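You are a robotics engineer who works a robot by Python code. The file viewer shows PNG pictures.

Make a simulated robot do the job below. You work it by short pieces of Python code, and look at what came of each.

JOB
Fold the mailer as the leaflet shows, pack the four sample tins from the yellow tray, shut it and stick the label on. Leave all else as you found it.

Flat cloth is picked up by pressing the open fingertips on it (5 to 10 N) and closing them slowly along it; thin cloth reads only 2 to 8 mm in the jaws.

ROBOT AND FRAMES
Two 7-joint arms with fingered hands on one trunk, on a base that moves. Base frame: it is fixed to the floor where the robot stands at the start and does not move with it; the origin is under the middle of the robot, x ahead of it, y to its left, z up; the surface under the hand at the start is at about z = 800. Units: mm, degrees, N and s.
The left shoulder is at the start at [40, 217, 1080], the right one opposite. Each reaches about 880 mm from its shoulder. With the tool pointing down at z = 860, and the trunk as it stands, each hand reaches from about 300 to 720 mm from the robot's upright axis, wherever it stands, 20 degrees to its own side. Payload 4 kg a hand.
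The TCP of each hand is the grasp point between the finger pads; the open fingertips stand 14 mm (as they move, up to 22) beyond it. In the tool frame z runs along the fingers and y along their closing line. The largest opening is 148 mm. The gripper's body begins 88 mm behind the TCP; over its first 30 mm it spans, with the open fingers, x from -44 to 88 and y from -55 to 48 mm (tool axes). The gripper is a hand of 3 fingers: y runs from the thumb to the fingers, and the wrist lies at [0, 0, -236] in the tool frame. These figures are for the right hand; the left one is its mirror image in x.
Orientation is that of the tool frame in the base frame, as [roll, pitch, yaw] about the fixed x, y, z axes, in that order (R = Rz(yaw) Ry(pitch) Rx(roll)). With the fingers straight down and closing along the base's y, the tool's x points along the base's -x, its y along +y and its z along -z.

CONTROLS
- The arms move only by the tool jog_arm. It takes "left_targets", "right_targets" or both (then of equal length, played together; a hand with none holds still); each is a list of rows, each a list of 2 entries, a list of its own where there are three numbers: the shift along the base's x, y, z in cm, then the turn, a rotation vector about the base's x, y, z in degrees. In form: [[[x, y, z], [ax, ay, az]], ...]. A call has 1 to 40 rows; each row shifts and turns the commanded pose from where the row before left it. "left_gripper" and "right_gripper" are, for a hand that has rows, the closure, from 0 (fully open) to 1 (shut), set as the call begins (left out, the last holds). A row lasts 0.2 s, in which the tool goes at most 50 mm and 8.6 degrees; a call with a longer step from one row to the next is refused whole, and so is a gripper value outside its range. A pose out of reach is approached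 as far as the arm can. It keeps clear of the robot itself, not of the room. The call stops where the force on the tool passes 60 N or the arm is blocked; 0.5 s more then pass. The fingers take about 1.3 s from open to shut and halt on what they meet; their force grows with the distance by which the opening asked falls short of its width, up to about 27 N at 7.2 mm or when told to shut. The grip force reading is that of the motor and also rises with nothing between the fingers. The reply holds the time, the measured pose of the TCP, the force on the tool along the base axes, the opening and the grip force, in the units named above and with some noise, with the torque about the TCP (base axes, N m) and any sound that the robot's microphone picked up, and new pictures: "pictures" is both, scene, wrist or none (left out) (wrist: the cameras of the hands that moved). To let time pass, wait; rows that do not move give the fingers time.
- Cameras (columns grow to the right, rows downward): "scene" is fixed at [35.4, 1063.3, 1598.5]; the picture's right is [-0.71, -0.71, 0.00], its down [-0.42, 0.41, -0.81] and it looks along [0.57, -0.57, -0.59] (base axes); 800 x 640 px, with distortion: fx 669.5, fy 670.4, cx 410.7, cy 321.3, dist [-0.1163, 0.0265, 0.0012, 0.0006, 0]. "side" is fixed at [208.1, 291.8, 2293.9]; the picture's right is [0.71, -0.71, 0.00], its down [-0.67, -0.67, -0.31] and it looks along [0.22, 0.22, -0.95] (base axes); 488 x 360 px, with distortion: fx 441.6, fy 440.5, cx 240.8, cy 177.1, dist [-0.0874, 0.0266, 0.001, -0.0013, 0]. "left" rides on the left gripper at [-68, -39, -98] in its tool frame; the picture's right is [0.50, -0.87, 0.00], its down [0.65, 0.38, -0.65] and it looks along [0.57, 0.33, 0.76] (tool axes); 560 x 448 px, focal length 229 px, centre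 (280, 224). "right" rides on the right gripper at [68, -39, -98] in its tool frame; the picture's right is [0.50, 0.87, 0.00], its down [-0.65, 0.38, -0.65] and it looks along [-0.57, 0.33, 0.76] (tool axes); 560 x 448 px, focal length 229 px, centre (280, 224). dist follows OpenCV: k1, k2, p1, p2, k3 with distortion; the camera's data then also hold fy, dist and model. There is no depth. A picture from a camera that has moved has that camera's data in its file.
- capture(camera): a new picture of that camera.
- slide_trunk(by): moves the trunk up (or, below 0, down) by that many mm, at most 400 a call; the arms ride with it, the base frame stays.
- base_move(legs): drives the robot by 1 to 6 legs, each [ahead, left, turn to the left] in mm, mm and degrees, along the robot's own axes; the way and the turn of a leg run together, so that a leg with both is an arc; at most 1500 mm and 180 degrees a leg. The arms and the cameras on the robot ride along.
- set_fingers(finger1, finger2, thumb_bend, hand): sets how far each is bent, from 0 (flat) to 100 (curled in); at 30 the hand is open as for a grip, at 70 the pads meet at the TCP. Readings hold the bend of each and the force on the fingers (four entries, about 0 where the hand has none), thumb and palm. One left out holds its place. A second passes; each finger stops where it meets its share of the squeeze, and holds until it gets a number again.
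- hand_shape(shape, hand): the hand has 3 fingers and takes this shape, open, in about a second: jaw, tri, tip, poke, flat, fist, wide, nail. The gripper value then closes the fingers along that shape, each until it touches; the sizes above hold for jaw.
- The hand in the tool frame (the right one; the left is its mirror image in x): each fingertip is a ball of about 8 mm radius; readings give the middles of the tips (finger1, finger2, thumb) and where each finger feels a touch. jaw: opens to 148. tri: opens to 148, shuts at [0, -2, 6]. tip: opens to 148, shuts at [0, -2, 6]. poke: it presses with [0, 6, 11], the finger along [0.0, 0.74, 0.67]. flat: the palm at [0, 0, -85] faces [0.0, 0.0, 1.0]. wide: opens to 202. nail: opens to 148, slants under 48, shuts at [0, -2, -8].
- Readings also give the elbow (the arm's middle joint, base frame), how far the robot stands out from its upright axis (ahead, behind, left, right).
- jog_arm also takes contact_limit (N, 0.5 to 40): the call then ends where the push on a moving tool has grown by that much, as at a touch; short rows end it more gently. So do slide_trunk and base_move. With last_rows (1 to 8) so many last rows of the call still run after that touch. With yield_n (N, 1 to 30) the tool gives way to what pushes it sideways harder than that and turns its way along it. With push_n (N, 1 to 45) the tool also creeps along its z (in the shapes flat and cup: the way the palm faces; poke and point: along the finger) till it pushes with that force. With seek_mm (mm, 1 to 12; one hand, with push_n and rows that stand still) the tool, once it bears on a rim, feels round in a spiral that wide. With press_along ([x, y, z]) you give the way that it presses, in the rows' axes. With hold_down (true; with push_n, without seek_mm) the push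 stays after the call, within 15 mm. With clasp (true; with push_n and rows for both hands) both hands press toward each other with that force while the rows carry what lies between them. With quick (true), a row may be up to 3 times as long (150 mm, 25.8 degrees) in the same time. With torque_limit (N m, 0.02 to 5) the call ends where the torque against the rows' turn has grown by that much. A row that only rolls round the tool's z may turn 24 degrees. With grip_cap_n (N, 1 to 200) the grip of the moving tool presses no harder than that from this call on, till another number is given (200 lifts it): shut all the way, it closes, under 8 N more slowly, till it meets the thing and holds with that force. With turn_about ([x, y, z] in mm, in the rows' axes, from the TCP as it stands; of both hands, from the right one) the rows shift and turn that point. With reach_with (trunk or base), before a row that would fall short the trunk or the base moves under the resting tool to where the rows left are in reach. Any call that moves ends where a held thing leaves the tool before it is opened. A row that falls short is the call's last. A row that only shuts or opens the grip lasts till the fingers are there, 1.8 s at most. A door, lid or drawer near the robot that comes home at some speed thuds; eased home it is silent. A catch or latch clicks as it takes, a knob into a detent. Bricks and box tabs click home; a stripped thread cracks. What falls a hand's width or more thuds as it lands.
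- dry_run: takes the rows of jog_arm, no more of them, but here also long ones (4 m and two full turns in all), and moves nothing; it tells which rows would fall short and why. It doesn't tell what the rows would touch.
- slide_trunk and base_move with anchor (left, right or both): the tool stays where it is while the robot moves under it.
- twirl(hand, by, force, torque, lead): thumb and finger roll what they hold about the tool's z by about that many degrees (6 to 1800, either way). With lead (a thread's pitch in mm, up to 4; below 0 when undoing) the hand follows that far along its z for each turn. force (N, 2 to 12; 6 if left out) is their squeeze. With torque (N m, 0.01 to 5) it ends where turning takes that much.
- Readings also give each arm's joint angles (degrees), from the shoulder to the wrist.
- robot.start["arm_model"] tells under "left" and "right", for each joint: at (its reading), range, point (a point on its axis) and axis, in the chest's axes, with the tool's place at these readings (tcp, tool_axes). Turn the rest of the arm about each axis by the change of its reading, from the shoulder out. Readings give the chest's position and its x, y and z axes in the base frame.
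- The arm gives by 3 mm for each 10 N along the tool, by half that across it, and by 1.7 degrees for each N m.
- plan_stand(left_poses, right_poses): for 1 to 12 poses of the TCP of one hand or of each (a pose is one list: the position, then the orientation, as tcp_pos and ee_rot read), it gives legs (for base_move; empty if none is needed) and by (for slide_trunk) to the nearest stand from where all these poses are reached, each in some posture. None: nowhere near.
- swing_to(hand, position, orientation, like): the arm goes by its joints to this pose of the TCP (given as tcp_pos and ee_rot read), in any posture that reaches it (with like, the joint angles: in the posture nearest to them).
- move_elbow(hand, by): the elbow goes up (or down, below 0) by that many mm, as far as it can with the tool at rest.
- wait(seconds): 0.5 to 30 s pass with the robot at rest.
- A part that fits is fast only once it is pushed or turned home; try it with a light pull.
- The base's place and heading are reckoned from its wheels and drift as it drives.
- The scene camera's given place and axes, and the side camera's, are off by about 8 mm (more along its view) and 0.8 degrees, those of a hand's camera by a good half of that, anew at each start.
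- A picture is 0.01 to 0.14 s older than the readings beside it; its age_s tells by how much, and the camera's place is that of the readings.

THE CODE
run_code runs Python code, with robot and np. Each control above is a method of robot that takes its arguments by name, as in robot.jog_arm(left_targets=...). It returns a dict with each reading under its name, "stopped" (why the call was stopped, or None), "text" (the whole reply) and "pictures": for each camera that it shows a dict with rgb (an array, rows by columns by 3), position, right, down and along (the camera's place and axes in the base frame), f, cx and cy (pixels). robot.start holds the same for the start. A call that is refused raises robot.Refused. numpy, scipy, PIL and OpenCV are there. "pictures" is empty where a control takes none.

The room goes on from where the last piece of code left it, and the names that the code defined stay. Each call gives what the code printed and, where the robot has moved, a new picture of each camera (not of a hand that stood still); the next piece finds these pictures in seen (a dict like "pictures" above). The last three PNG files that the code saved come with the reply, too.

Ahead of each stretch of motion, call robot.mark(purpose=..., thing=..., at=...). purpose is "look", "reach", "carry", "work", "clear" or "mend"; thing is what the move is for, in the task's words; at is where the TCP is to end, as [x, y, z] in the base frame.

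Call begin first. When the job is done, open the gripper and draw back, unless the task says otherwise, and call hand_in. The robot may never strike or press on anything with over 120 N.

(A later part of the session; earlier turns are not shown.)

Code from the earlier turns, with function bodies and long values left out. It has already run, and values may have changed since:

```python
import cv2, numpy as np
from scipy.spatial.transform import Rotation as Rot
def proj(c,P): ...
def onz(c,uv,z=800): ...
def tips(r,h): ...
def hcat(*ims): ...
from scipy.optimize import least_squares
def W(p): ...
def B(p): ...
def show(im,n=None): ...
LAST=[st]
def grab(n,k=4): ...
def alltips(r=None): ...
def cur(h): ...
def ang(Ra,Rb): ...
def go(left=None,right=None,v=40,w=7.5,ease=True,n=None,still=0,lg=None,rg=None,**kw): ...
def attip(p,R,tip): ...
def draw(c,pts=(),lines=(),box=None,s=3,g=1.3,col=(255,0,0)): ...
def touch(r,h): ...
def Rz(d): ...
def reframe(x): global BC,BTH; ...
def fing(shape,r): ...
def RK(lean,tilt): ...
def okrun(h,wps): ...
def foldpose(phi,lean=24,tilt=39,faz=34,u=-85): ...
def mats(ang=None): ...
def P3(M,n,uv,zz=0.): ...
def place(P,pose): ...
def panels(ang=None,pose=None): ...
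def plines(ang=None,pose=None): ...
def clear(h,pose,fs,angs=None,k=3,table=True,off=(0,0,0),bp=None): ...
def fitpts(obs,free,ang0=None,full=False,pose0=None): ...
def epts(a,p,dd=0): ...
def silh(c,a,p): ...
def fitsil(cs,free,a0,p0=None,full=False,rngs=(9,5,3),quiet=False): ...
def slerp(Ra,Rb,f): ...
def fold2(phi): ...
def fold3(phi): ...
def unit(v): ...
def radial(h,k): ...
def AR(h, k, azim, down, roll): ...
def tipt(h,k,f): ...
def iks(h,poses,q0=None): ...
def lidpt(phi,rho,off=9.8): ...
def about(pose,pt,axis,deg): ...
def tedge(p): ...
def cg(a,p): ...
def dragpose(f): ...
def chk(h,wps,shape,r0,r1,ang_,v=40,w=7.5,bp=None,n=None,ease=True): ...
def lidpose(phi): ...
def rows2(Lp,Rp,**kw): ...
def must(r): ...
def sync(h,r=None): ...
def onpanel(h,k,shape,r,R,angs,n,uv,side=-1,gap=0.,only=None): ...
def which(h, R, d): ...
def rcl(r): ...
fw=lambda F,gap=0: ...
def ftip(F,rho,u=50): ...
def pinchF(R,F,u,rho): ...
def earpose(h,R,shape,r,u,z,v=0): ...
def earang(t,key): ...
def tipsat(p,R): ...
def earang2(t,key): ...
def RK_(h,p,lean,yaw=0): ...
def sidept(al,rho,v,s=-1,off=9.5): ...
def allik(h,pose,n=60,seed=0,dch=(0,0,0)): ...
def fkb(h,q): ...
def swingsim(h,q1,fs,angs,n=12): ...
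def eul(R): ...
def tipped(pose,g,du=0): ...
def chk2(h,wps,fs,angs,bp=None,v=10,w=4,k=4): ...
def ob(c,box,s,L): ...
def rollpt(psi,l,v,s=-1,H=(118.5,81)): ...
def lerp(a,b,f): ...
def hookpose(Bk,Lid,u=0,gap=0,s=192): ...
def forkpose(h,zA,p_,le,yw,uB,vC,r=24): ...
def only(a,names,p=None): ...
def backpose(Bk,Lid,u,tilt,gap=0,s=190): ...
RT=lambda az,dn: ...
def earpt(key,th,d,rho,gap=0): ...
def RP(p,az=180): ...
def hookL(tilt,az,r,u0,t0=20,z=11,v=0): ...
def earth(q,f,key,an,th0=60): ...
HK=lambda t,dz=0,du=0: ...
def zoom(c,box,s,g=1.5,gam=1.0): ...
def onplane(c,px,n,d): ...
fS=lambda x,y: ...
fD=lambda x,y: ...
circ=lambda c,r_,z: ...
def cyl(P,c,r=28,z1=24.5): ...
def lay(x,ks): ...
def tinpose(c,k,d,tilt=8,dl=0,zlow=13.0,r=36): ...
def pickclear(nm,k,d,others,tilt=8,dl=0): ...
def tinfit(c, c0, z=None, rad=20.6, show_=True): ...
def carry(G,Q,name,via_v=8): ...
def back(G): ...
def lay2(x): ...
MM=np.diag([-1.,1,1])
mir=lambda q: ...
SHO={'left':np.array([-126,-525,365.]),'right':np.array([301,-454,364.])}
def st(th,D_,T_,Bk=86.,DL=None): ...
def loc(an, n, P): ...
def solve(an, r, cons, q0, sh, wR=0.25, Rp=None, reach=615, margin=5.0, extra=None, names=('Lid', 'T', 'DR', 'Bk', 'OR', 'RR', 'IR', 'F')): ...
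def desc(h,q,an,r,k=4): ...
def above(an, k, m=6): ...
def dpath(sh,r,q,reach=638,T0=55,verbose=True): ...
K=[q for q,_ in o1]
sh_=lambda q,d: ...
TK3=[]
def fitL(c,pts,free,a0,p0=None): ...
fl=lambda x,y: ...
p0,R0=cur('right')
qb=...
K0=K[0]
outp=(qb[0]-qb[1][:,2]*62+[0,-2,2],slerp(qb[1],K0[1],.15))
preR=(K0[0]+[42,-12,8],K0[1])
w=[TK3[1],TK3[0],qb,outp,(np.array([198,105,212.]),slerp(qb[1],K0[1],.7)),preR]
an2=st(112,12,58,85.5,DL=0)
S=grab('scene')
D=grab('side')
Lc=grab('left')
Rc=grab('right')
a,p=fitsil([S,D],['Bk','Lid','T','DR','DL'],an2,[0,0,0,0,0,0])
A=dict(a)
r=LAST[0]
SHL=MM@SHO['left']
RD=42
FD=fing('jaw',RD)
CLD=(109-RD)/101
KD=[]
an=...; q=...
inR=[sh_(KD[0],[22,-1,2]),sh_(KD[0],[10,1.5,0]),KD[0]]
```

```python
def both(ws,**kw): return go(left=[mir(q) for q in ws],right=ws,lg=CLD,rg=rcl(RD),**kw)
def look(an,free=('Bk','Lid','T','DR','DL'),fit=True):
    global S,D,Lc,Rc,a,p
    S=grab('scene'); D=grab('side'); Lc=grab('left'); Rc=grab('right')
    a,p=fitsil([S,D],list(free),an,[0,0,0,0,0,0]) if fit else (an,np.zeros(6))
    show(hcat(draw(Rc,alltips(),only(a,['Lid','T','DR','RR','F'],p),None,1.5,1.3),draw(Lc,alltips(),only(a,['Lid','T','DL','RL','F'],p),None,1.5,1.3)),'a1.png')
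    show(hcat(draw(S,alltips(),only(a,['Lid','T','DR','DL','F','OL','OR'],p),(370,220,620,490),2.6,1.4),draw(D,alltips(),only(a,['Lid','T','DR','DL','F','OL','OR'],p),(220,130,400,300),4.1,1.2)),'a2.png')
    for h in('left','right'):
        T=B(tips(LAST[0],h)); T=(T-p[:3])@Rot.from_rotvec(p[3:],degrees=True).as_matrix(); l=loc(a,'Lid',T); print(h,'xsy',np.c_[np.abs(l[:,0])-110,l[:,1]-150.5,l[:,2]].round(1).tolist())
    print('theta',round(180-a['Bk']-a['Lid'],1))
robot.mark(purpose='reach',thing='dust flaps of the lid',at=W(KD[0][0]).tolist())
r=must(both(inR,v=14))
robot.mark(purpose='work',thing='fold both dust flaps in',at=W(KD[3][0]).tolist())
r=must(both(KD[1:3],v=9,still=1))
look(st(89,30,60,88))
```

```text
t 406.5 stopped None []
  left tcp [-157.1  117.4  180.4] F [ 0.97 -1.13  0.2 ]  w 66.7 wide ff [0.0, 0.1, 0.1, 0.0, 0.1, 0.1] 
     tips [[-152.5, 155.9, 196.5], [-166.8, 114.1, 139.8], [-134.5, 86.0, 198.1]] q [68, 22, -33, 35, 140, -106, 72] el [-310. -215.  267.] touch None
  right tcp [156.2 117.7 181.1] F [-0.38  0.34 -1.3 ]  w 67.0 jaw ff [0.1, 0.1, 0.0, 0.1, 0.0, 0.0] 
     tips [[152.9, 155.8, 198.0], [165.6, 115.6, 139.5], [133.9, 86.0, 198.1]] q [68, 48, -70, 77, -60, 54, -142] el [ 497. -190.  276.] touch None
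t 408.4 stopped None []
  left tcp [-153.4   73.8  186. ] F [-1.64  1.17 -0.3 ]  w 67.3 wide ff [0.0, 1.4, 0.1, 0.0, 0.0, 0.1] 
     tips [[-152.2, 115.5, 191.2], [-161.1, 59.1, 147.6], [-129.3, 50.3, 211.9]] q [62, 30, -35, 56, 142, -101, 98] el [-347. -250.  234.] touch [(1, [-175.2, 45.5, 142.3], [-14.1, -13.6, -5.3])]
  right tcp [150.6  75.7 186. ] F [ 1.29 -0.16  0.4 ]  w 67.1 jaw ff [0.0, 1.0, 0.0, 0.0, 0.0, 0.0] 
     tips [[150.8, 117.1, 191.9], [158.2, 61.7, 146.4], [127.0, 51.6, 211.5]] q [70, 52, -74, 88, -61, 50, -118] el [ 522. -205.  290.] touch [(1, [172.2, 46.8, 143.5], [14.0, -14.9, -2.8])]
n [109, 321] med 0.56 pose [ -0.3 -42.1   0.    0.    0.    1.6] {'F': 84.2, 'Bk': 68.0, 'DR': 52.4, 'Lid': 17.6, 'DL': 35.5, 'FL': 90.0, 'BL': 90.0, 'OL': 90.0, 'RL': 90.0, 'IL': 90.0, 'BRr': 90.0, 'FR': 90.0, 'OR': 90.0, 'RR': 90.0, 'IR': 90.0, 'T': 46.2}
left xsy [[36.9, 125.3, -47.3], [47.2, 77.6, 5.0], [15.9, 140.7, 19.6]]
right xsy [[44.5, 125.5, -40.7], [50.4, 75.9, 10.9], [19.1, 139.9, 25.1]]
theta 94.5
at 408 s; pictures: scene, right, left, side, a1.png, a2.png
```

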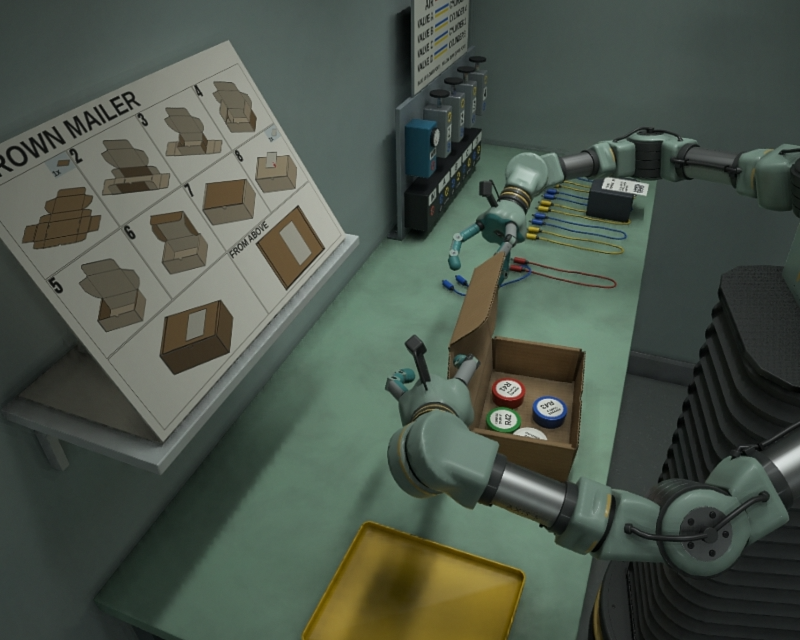

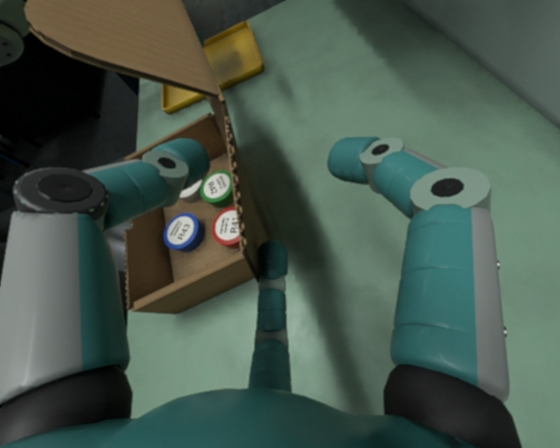

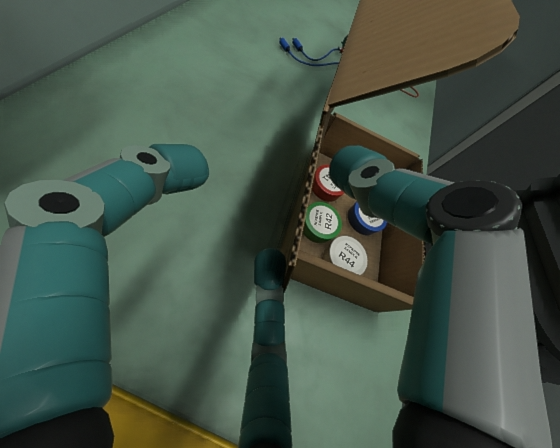

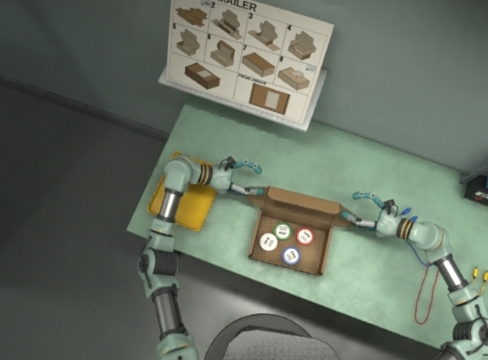

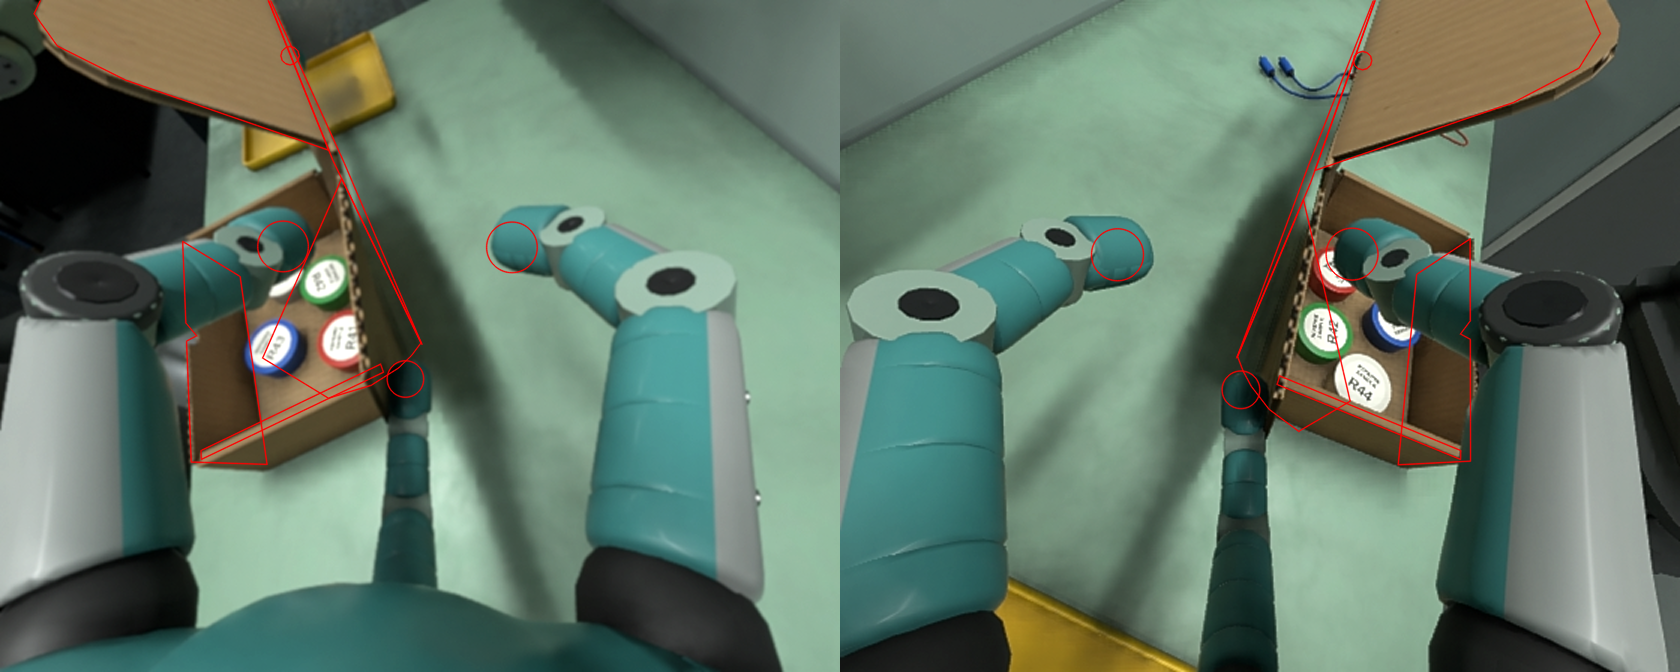

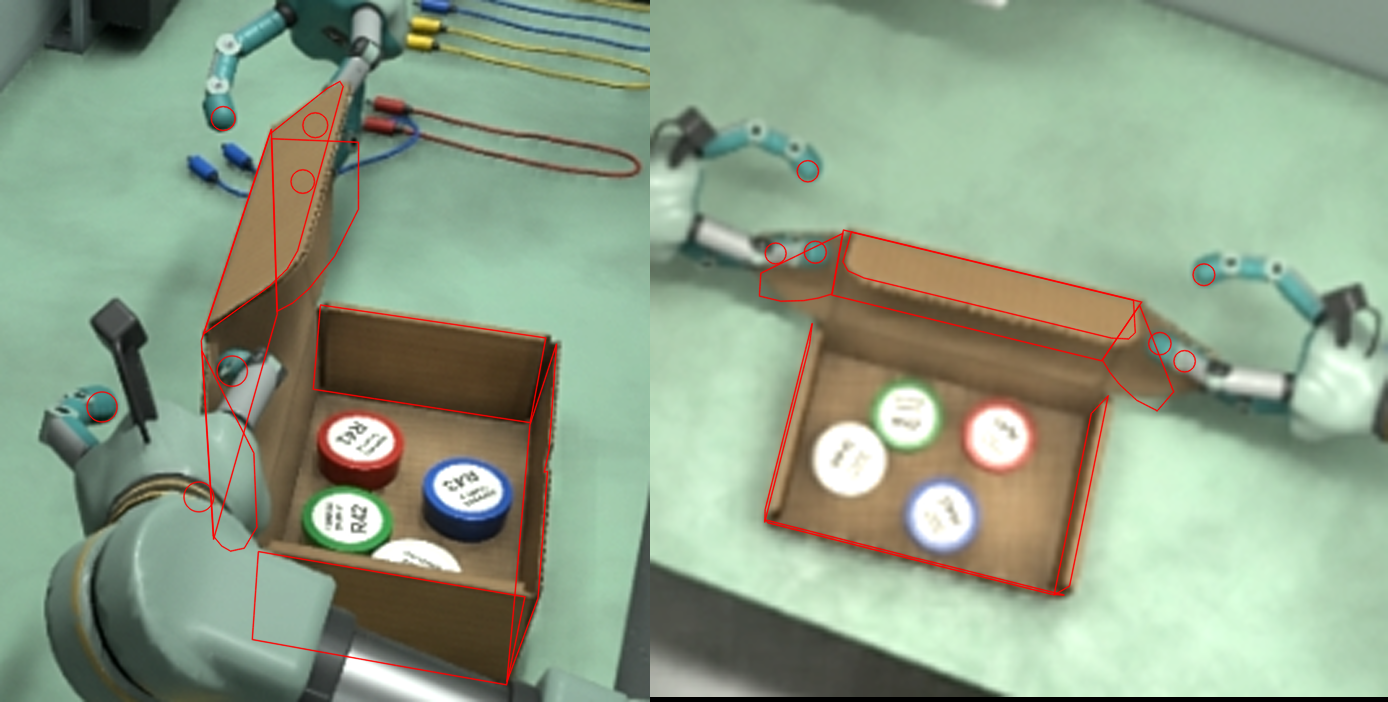

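```python
an=st(101,22,58,87,DL=16)
a,p=fitsil([S,D],['Lid','T'],an,[0,-42,0,0,0,1.5])
fr=lambda x,y:np.array([x/1.5,y/1.5]); fl=lambda x,y:np.array([(x-840)/1.5,y/1.5])
show(hcat(zoom(Rc,(170,60,330,330),3.4,1.8,.8),zoom(Lc,(230,60,390,330),3.4,1.8,.8)),'a3.png')
show(hcat(draw(Rc,alltips(),only(a,['Lid','T','DR','RR','F','Bk'],p),None,1.5,1.3),draw(Lc,alltips(),only(a,['Lid','T','DL','RL','F','Bk'],p),None,1.5,1.3)),'a1.png')
show(hcat(draw(S,alltips(),only(a,['Lid','T','DR','DL','F','OL','OR'],p),(370,220,620,490),2.6,1.4),draw(D,alltips(),only(a,['Lid','T','DR','DL','F','OL','OR'],p),(220,130,400,300),4.1,1.2)),'a2.png')
```

```text
n [120, 307] med 0.63 pose [  0.1 -42.9   0.    0.    0.    1.6] {'F': 84.2, 'Bk': 87.0, 'DR': 22.0, 'Lid': -11.2, 'DL': 16.0, 'FL': 90.0, 'BL': 90.0, 'OL': 90.0, 'RL': 90.0, 'IL': 90.0, 'BRr': 90.0, 'FR': 90.0, 'OR': 90.0, 'RR': 90.0, 'IR': 90.0, 'T': 61.4}
at 408 s; pictures: a3.png, a1.png, a2.png
```

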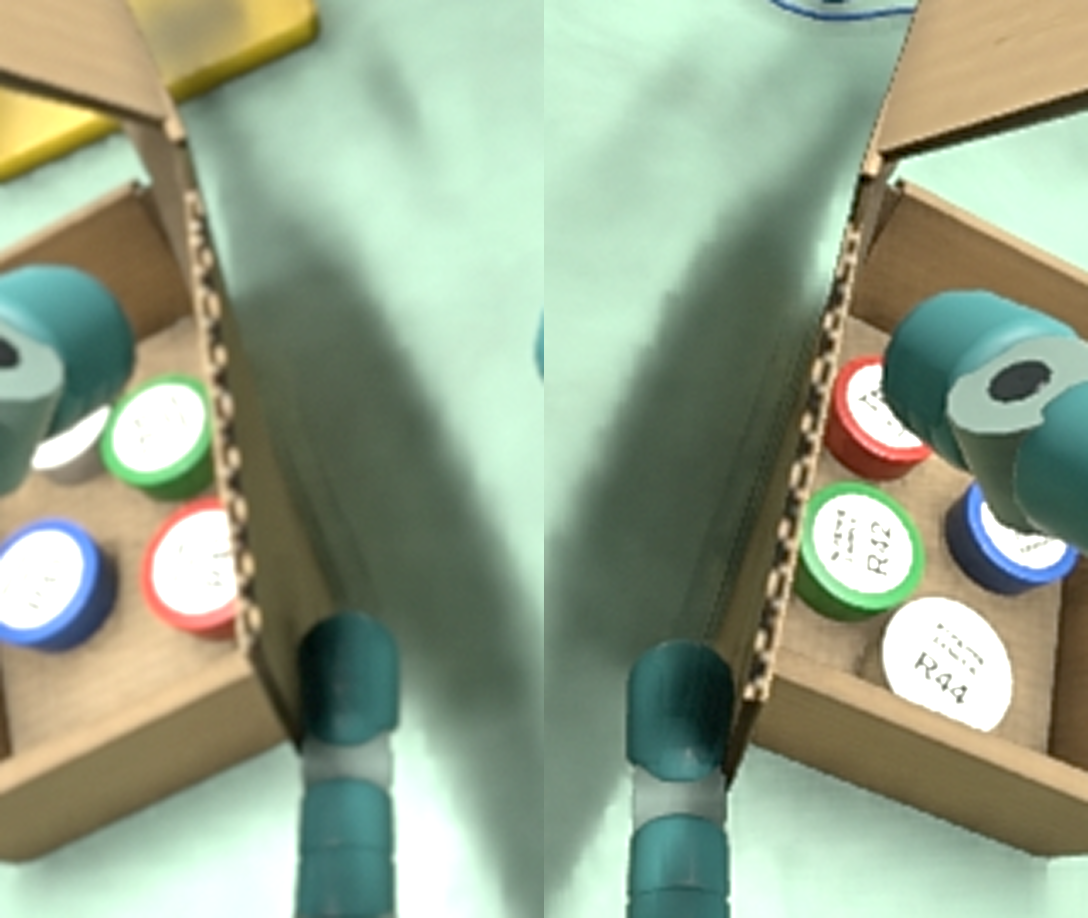

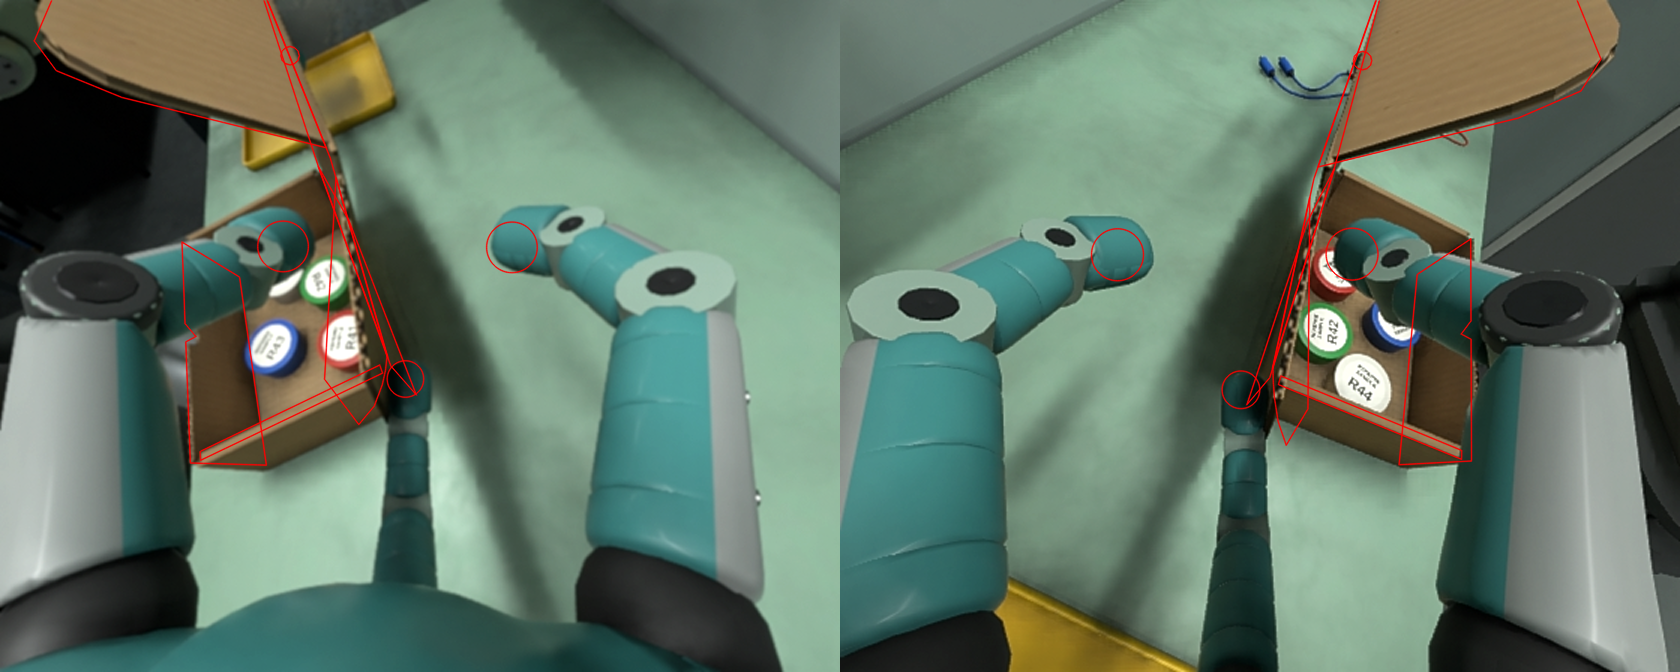

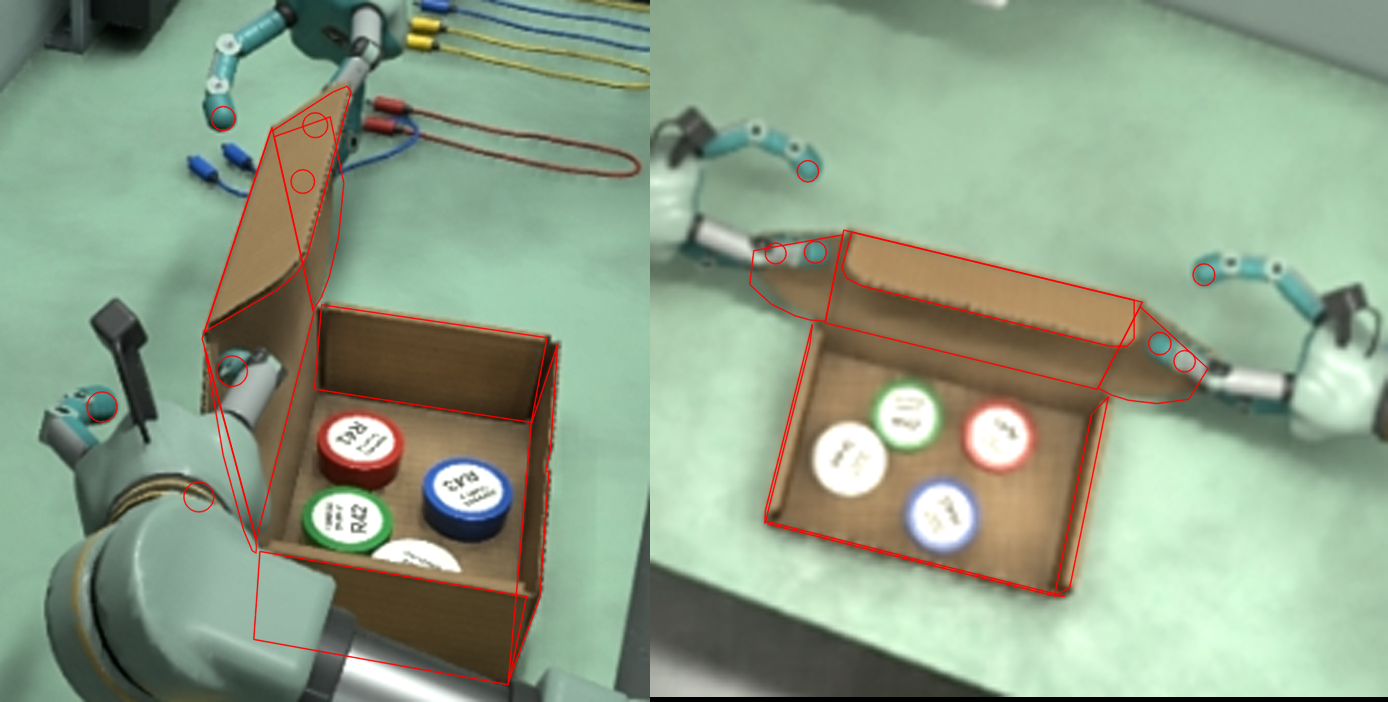

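```python
a=fitL(Rc,[('DR',(173.5,267.5),(241.5,251)),('DR',(173.5,215),(258,279)),('Lid',(110,297),(222,100))],['Lid','DR'],a,p); LidR=a['Lid']
a=fitL(Lc,[('DL',(-173.5,267.5),(291,265)),('DL',(-173.5,215),(284,292)),('Lid',(-110,297),(325,111.5))],['Lid','DL'],a,p); a['Lid']=(a['Lid']+LidR)/2
reframe([p[0],p[1],p[5]]); A=dict(a); r=LAST[0]; sync('left'); sync('right')
for h in SHO: SHO[h]=fkb(h,r[h+'_joint angles'])[2][1]
SHL=MM@SHO['left']; M=mats(A)
for h,n,s in (('left','DL',-1),('right','DR',1)):
    q=cur(h); ch=np.array([q[0]+q[1]@(radial(h,1)*x[0]+[0,0,x[1]]) for x in FD]); t=np.array(touch(r,h)[0][1])
    print(h,desc(h,q,A,RD,3)); print(' chain',ch.round().tolist(),'touch',t,'corner',P3(M,n,(s*173.5,215))[0].round(1))
    for i in (1,2):
        d=unit(ch[i+1]-ch[i]); v=t-ch[i]; print('  link',i,'dir',d.round(2),'along',round(v@d,1),'normal',(v-(v@d)*d).round(1))
```

```text
{'Lid': np.float64(-11.7), 'DR': np.float64(11.9)} [ 1.  -1.4 -1.5  1.9  0.5  4.3]
{'Lid': np.float64(-10.1), 'DL': np.float64(5.8)} [ 0.1  5.8 -2.5  2.9 -3.5  8.7]
left tcp [-150.  121.  186.] ax [ 0.9   0.17 -0.4 ] xsy [[38, 133, -52], [48, 76, -8], [17, 136, 17]] reach 601 [('f1m/DL', -1.4), ('f1d/DL', -0.4), ('f1tip/DL', 1.4)]
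 chain [[-249.0, 90.0, 189.0], [-211.0, 90.0, 149.0], [-179.0, 100.0, 147.0], [-158.0, 106.0, 147.0]] touch [-172.8   93.2  142.3] corner [-174.    89.6  139.3]
  link 1 dir [ 0.96  0.29 -0.06] along 38.1 normal [ 2.1 -7.9 -4.3]
  link 2 dir [0.95 0.3  0.  ] along 4.2 normal [ 2.5 -7.8 -4.6]
right tcp [154. 114. 186.] ax [-0.89  0.22 -0.4 ] xsy [[44, 131, -46], [50, 74, -1], [19, 135, 22]] reach 514 [('f1d/DR', -0.3), ('f1m/DR', 0.0), ('f1tip/DR', 0.7)]
 chain [[250.0, 79.0, 189.0], [213.0, 80.0, 149.0], [182.0, 92.0, 147.0], [161.0, 100.0, 147.0]] touch [174.5  84.9 143.5] corner [173.   83.1 140.9]
  link 1 dir [-0.94  0.34 -0.06] along 37.9 normal [-2.8 -8.4 -3.1]
  link 2 dir [-0.93  0.36  0.  ] along 4.1 normal [-3.2 -8.3 -3.4]
at 408 s; pictures: none, as the robot has not moved
```

```python
def edgepose(an,R,s_,back=14,gap=0.):
    M=mats(an); e=P3(M,'DR',(173.5,150.5+s_))[0]; es=M['Lid'][:3,1]
    tip=R@tipt('right',1,FD); dip=R@(radial('right',1)*FD[2][0]+[0,0,FD[2][1]]); d=unit(tip-dip)
    n=unit(np.cross(d,es)); n=n if n[0]>0 else -n
    return e+n*(10+gap)-(tip-d*back),R,d,n
KE=[]
for th,D_,az,dn,ro,s_,bk,gap in ((104,10,156,22,18,74,18,-0.5),(103.5,14,146,20,28,78,16,-1.5),(103,26,143,20,30,80,15,-1.5),(102,38,143,20,30,83,15,-1.5),(101,50,143,20,30,88,14,-1.5)):
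    an=st(th,D_,60,87); p_,R,d,n=edgepose(an,AR('right',1,az,dn,ro),s_,bk,gap); KE.append((p_,R))
    print(D_,'link az',round(np.degrees(np.arctan2(d[1],-d[0]))),desc('right',(p_,R),an,RD,5))
print(ang(cur('right')[1],KE[0][1]),cur('right')[0],cur('left')[0],ang(cur('left')[1],mir(KE[0])[1]))
print(okrun('right',KE),okrun('left',[mir(q) for q in KE])); print(iks('right',KE)[-1],iks('left',[mir(q) for q in KE])[-1])
```

```text
10 link az 31 tcp [160. 121. 187.] ax [-0.85  0.38 -0.37] xsy [[57, 134, -50], [52, 77, -6], [22, 140, 13]] reach 483 [('f1m/DR', -0.7), ('f1d/DR', 0.1), ('f2tip/DR', 2.0), ('f1tip/DR', 2.6), ('f2d/DR', 14.9)]
14 link az 45 tcp [172. 121. 191.] ax [-0.78  0.53 -0.34] xsy [[80, 130, -50], [56, 81, -2], [34, 150, 3]] reach 450 [('f1d/DR', -1.4), ('f1m/DR', -0.7), ('f1tip/DR', 1.6), ('f2tip/DR', 12.1), ('f2d/DR', 21.5)]
26 link az 49 tcp [172. 109. 195.] ax [-0.75  0.57 -0.34] xsy [[81, 129, -37], [54, 83, 11], [34, 153, 12]] reach 427 [('f1d/DR', -1.5), ('f1m/DR', -0.1), ('f1tip/DR', 0.7), ('f2tip/DR', 14.7), ('f2d/DR', 25.0)]
38 link az 49 tcp [165.  97. 200.] ax [-0.75  0.57 -0.34] xsy [[74, 131, -27], [47, 86, 23], [27, 155, 22]] reach 413 [('f1d/DR', -1.5), ('f1tip/DR', -0.3), ('f1m/DR', -0.1), ('f2tip/DR', 16.7), ('f2tip/T', 23.1)]
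50 link az 49 tcp [156.  86. 206.] ax [-0.75  0.57 -0.34] xsy [[66, 135, -17], [38, 90, 33], [18, 160, 31]] reach 400 [('f1tip/DR', -1.9), ('f1d/DR', -1.5), ('f1m/DR', 0.6), ('f2tip/T', 14.7), ('f2d/T', 21.2)]
10.681939799943716 [153.7  114.38 185.98] [-150.27  120.91  185.98] 13.801269676116672
OK OK
([75, 61, -86, 116, -128, 19, -10], 0, [558, -211, 316]) ([45, 45, -33, 98, 110, -59, 133], 0, [-424, -294, 193])
at 408 s; pictures: scene, side
```

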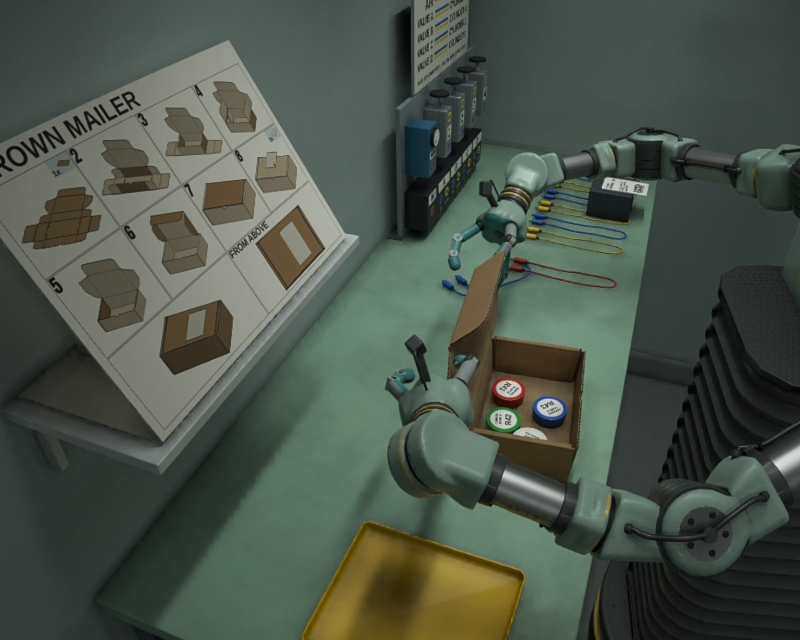

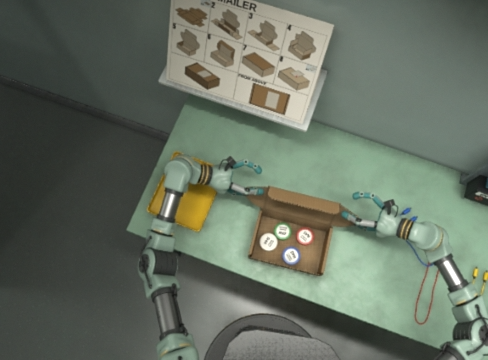

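```python
KE[0]=sh_(KE[0],[0,1,3]); KE[1]=sh_(KE[1],[0,1,1])
r=must(both(KE[:3],v=6,w=5,still=2))
def look(an,free=('Lid','T'),p0=None,box=(370,220,620,490)):
    global S,D,Lc,Rc,a,p
    S=grab('scene'); D=grab('side'); Lc=grab('left'); Rc=grab('right')
    a,p=fitsil([S,D],list(free),an,p0 or [0,0,0,0,0,0])
    show(hcat(draw(Rc,alltips(),only(a,['Lid','T','DR','RR','F'],p),None,1.5,1.3),draw(Lc,alltips(),only(a,['Lid','T','DL','RL','F'],p),None,1.5,1.3)),'a1.png')
    show(hcat(draw(S,alltips(),only(a,['Lid','T','DR','DL','F','OL','OR'],p),box,2.6,1.4),draw(D,alltips(),only(a,['Lid','T','DR','DL','F','OL','OR'],p),(205,140,385,310),4.1,1.2)),'a2.png')
    for h in('left','right'):
        T=B(tips(LAST[0],h)); T=(T-p[:3])@Rot.from_rotvec(p[3:],degrees=True).as_matrix(); l=loc(a,'Lid',T); print(h,'xsy',np.c_[np.abs(l[:,0])-110,l[:,1]-150.5,l[:,2]].round(1).tolist())
    print('theta',round(180-a['Bk']-a['Lid'],1))
look(st(103,26,60,87))
```

```text
t 412.2 stopped None []
  left tcp [-172.9  109.2  194.3] F [-0.95  0.58 -0.36] mean w 66.7 wide ff [0.0, 1.0, 0.0, 0.0, 0.0, 0.1] 
     tips [[-192.6, 146.2, 191.7], [-165.5, 88.4, 158.8], [-145.7, 103.9, 226.5]] q [46, 43, -32, 92, 114, -61, 127] el [-419. -288.  188.] touch [(1, [-169.0, 70.2, 155.3], [-3.5, -18.2, -3.4])]
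  right tcp [172.6 108.  194.5] F [ 0.4   0.59 -0.01] mean w 67.1 jaw ff [0.0, 0.3, 0.0, 0.0, 0.1, 0.1] 
     tips [[193.7, 144.1, 192.6], [165.5, 87.6, 157.6], [145.2, 102.2, 226.2]] q [107, 56, -131, 110, -64, -11, -49] el [ 536. -192.  410.] touch [(1, [180.2, 56.1, 157.6], [14.7, -31.5, -0.1])]
n [100, 305] med 0.53 pose [  3.2 -29.    0.    0.    0.   -0.8] {'F': 84.2, 'Bk': 87.0, 'DR': 26.0, 'Lid': -10.7, 'DL': 26.0, 'FL': 90.0, 'BL': 90.0, 'OL': 90.0, 'RL': 90.0, 'IL': 90.0, 'BRr': 90.0, 'FR': 90.0, 'OR': 90.0, 'RR': 90.0, 'IR': 90.0, 'T': 61.1}
left xsy [[87.2, 134.8, -61.6], [59.4, 89.4, -13.9], [40.0, 158.6, -13.1]]
right xsy [[77.2, 136.4, -64.4], [49.9, 89.2, -17.7], [29.5, 158.8, -15.4]]
theta 103.7
at 412 s; pictures: scene, right, left, side, a1.png, a2.png
```

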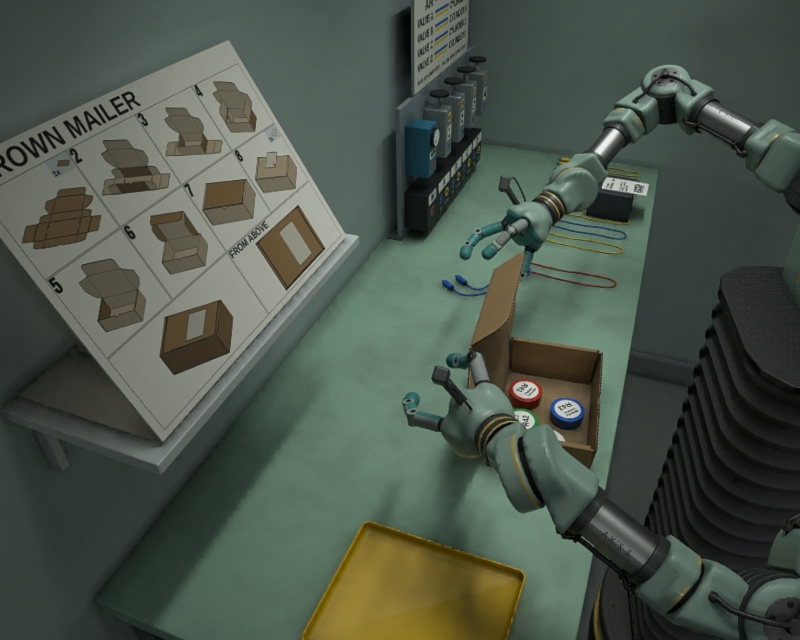

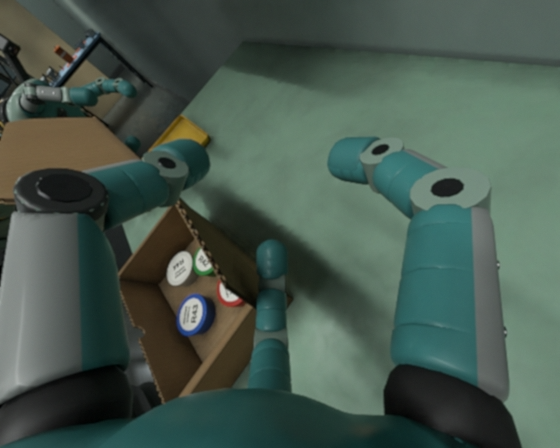

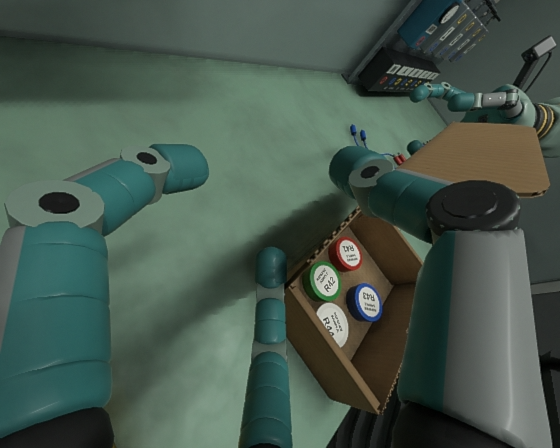

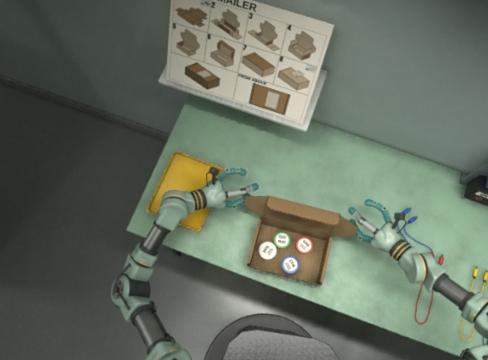

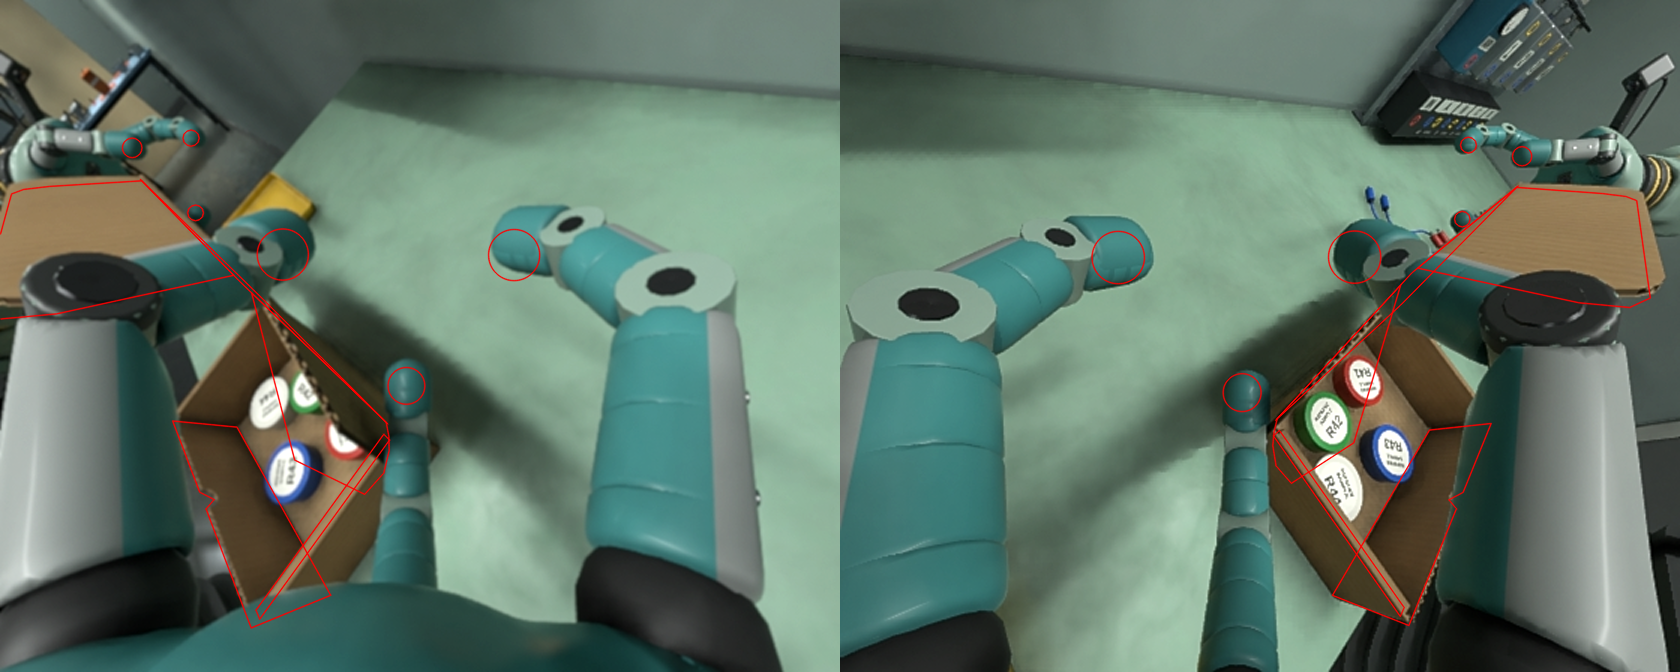

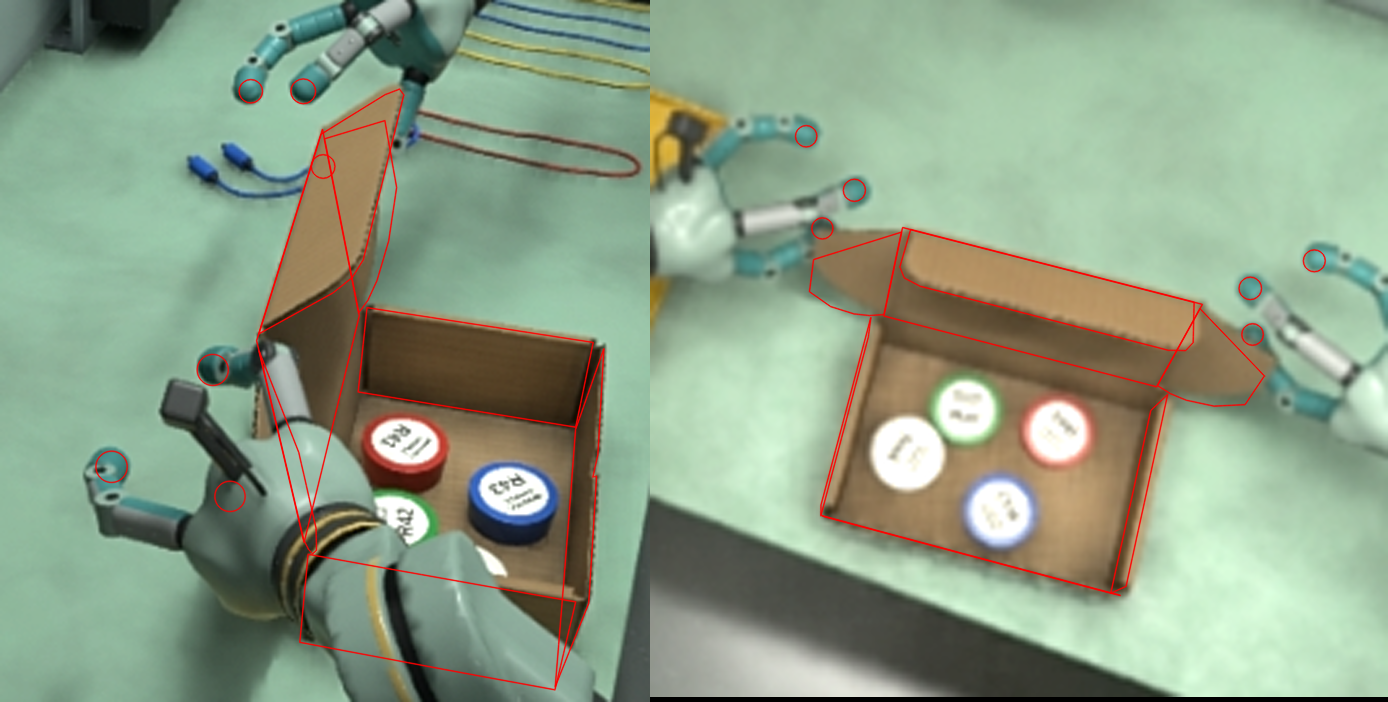

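```python
a=fitL(Rc,[('DR',(173.5,267.5),(331/1.5,420/1.5)),('DR',(173.5,215),(383/1.5,462/1.5))],['DR'],a,p)
a=fitL(Lc,[('DL',(-173.5,267.5),((1290-840)/1.5,408/1.5)),('DL',(-173.5,215),((1273-840)/1.5,432/1.5))],['DL'],dict(a,DL=3),p)
reframe([p[0],p[1],p[5]]); A=dict(a); r=LAST[0]; sync('left'); sync('right')
for h in SHO: SHO[h]=fkb(h,r[h+'_joint angles'])[2][1]
SHL=MM@SHO['left']; print(SHO,'edge',[B(onz(D,px,800)).round().tolist() for px in ((200,259),(300,300),(400,339))])
for h in SHO: print(h,desc(h,cur(h),A,RD,3))
TM42=(tipt('right',0,FD)+tipt('right',1,FD))/2
HLD=attip([116,-22,87.5],RP(72,180),TM42); print(desc('right',HLD,dict(A,DR=52),RD,6)); print(desc('left',mir(HLD),A,RD,6))
pl,Rl=cur('left'); HL=mir(HLD)
wl=[(pl+[-12,2,0],Rl),(pl+[-32,-18,0],Rl),(pl+[-28,-65,-12],slerp(Rl,HL[1],.3)),(HL[0]+[-22,22,32],slerp(Rl,HL[1],.8)),(HL[0]+[0,0,14],HL[1]),(HL[0]+[0,0,2],HL[1])]
chk2('left',wl,[FD]*3,A,k=6); print(ang(Rl,HL[1]),okrun('left',wl),iks('left',wl)[-1])
```

```text
{'DR': np.float64(10.9)} [4.6 8.5 8.8 7.9]
{'DL': np.float64(5.3)} [  4.2  -2.9 -16.2  14.3]
{'left': array([-156.44, -449.96,  365.14]), 'right': array([ 273.93, -401.61,  364.22])} edge [[-274.0, -96.0, -2.0], [78.0, -140.0, -2.0], [418.0, -178.0, -2.0]]
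left tcp [-178.  136.  194.] ax [ 0.75  0.58 -0.33] xsy [[88, 135, -61], [59, 89, -14], [40, 159, -12]] reach 500 [('f1m/DL', -0.0), ('f1d/DL', 0.8), ('f1tip/DL', 4.7)]
right tcp [168. 139. 194.] ax [-0.76  0.56 -0.34] xsy [[77, 136, -65], [50, 90, -17], [30, 159, -15]] reach 425 [('f1m/DR', -0.0), ('f1d/DR', 3.5), ('f1tip/DR', 12.0)]
tcp [ 98. -22. 100.] ax [-0.31  0.   -0.95] xsy [[5, -3, 67], [5, -20, 137], [-54, 7, 106]] reach 395 [('f1tip/RR', 2.1), ('f0tip/RR', 2.1), ('f1tip/IR', 2.4), ('f0tip/IR', 2.4), ('f1tip/OR', 2.8), ('f0tip/OR', 2.8)]
tcp [-98. -22. 100.] ax [ 0.31  0.   -0.95] xsy [[5, -3, 67], [5, -20, 137], [-54, 7, 106]] reach 430 [('f1tip/RL', 2.1), ('f0tip/RL', 2.1), ('f1tip/IL', 2.4), ('f0tip/IL', 2.4), ('f1tip/OL', 2.8), ('f0tip/OL', 2.8)]
left 26 tightest [(4.1, 25, 'f1tip/RL'), (5.5, 22, 'cam/T'), (8.7, 21, 'cam/T'), (8.9, 0, 'f1d/DL'), (9.9, 23, 'cam/T'), (10.3, 14, 'f0tip/DL')]
56.761957700844206 OK ([96, 39, -106, 109, 120, -72, 169], 0, [-396, -174, 390])
at 412 s; pictures: scene, side
```

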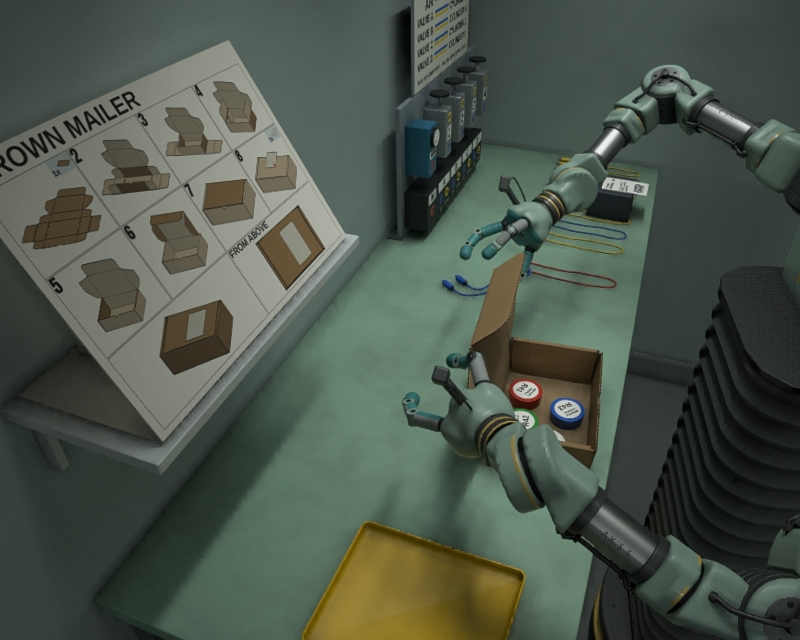

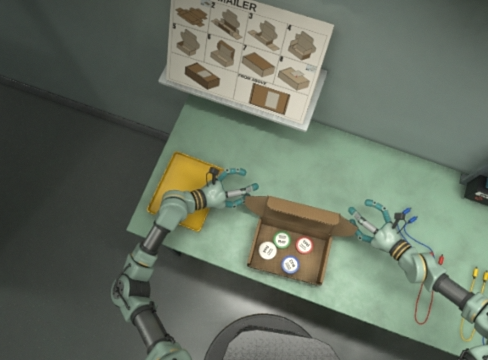

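```python
HLD=attip([116,-24,87.5],RP(50,178),TM42); HL=mir(HLD)
print(desc('right',HLD,st(92,52,60,88),RD,14)[-330:]); print(desc('left',HL,st(90,60,60,88,DL=5),RD,14)[-330:])
wl=[(pl+[-12,2,0],Rl),(pl+[-34,-18,0],Rl),(pl+[-34,-68,-12],slerp(Rl,HL[1],.3)),(HL[0]+[-24,22,32],slerp(Rl,HL[1],.8)),(HL[0]+[0,0,14],HL[1]),(HL[0]+[0,0,2],HL[1])]
chk2('left',wl,[FD]*3,A,k=5); print(ang(Rl,HL[1]),okrun('left',wl),iks('left',wl)[-1])
RE=AR('right',1,146,20,30)
def foldpath(th0=104):
    out=[]
    for dth,D_,s_,bk in ((2,20,82,24),(4,34,80,19),(6,48,78,15)):
        an=st(th0-dth,D_,60,87); p_,R,d,n=edgepose(an,RE,s_,bk,-1.0); out.append(((p_,R),an))
    for dth,D_,w_ in ((6,64,48),(5,82,47),(3,102,46)):
        an=st(th0-dth,D_,60,87); M=mats(an); out.append((attip(P3(M,'DR',(110+w_,150.5+75),-9.5)[0],RE,tipt('right',1,FD)),an))
    return out
FP=foldpath()
for q,an in FP: print(an['DR'],desc('right',q,an,RD,4))
print(okrun('right',[q for q,_ in FP]+[FP[3][0],(HLD[0]+[60,30,50],slerp(RE,HLD[1],.5)),HLD]))
```

```text
64  0.02 -0.77] xsy [[7, 10, 67], [4, 8, 139], [-43, 49, 103]] reach 381 [('cam/DR', -2.4), ('f0tip/RR', 2.1), ('f1tip/RR', 2.1), ('f1tip/IR', 2.2), ('f0tip/OR', 2.5), ('f0tip/IR', 2.7), ('f1tip/OR', 3.3), ('f0p/DR', 5.6), ('f1tip/FR', 5.9), ('f0m/DR', 6.3), ('f1d/OR', 11.1), ('f1d/RR', 11.1), ('f0d/OR', 12.0), ('f0d/RR', 12.0)]
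.02 -0.77] xsy [[7, 13, 66], [4, 13, 139], [-43, 53, 101]] reach 440 [('f0tip/RL', 2.1), ('f1tip/RL', 2.1), ('f1tip/IL', 2.2), ('f0tip/OL', 2.5), ('f0tip/IL', 2.7), ('f1tip/OL', 3.3), ('f1tip/FL', 5.9), ('f1d/OL', 11.1), ('f1d/RL', 11.1), ('cam/DL', 11.2), ('f0d/OL', 12.0), ('f0d/RL', 12.0), ('f1d/IL', 13.6), ('f0tip/BL', 14.0)]
left 27 tightest [(4.1, 26, 'f1tip/RL'), (8.6, 0, 'f1d/DL'), (11.7, 1, 'f1tip/DL'), (13.3, 2, 'f1tip/DL'), (13.8, 25, 'f1tip/RL')]
42.34854169644881 OK ([57, 46, -57, 106, 124, -88, 162], 0, [-428, -242, 233])
20 tcp [166. 121. 196.] ax [-0.78  0.53 -0.34] xsy [[74, 132, -52], [49, 86, -1], [29, 156, -1]] reach 415 [('f1m/DR', -1.8), ('f1d/DR', -0.8), ('f1tip/DR', 5.1), ('f2tip/DR', 16.6)]
34 tcp [163. 100. 196.] ax [-0.78  0.53 -0.34] xsy [[71, 127, -36], [46, 83, 16], [25, 152, 14]] reach 395 [('f1m/DR', -1.5), ('f1d/DR', -0.5), ('f1tip/DR', 1.1), ('f2tip/DR', 12.0)]
48 tcp [155.  82. 195.] ax [-0.78  0.53 -0.34] xsy [[63, 122, -23], [39, 80, 30], [18, 149, 26]] reach 377 [('f1tip/DR', -1.6), ('f1d/DR', -1.0), ('f1m/DR', 0.4), ('f2tip/DR', 10.2)]
64 tcp [146.  73. 191.] ax [-0.78  0.53 -0.34] xsy [[54, 117, -15], [30, 75, 39], [9, 144, 35]] reach 367 [('f1tip/DR', -0.5), ('f1d/DR', 4.1), ('f1m/DR', 6.2), ('f2tip/DR', 7.8)]
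82 tcp [133.  68. 193.] ax [-0.78  0.53 -0.34] xsy [[41, 118, -8], [16, 75, 45], [-5, 144, 42]] reach 360 [('f1tip/DR', -0.5), ('f1d/DR', 8.2), ('f2tip/DR', 11.2), ('f1m/DR', 11.5)]
102 tcp [116.  70. 194.] ax [-0.78  0.53 -0.34] xsy [[25, 120, -4], [0, 75, 47], [-21, 144, 46]] reach 359 [('f1tip/DR', -0.5), ('f1d/DR', 11.6), ('f2m/T', 11.7), ('f2d/T', 12.7)]
row 9 (row 9: joint 3, 7 at its end (1 is at the shoulder); short by 63.0 mm and 17.0
at 412 s; pictures: scene, side
```

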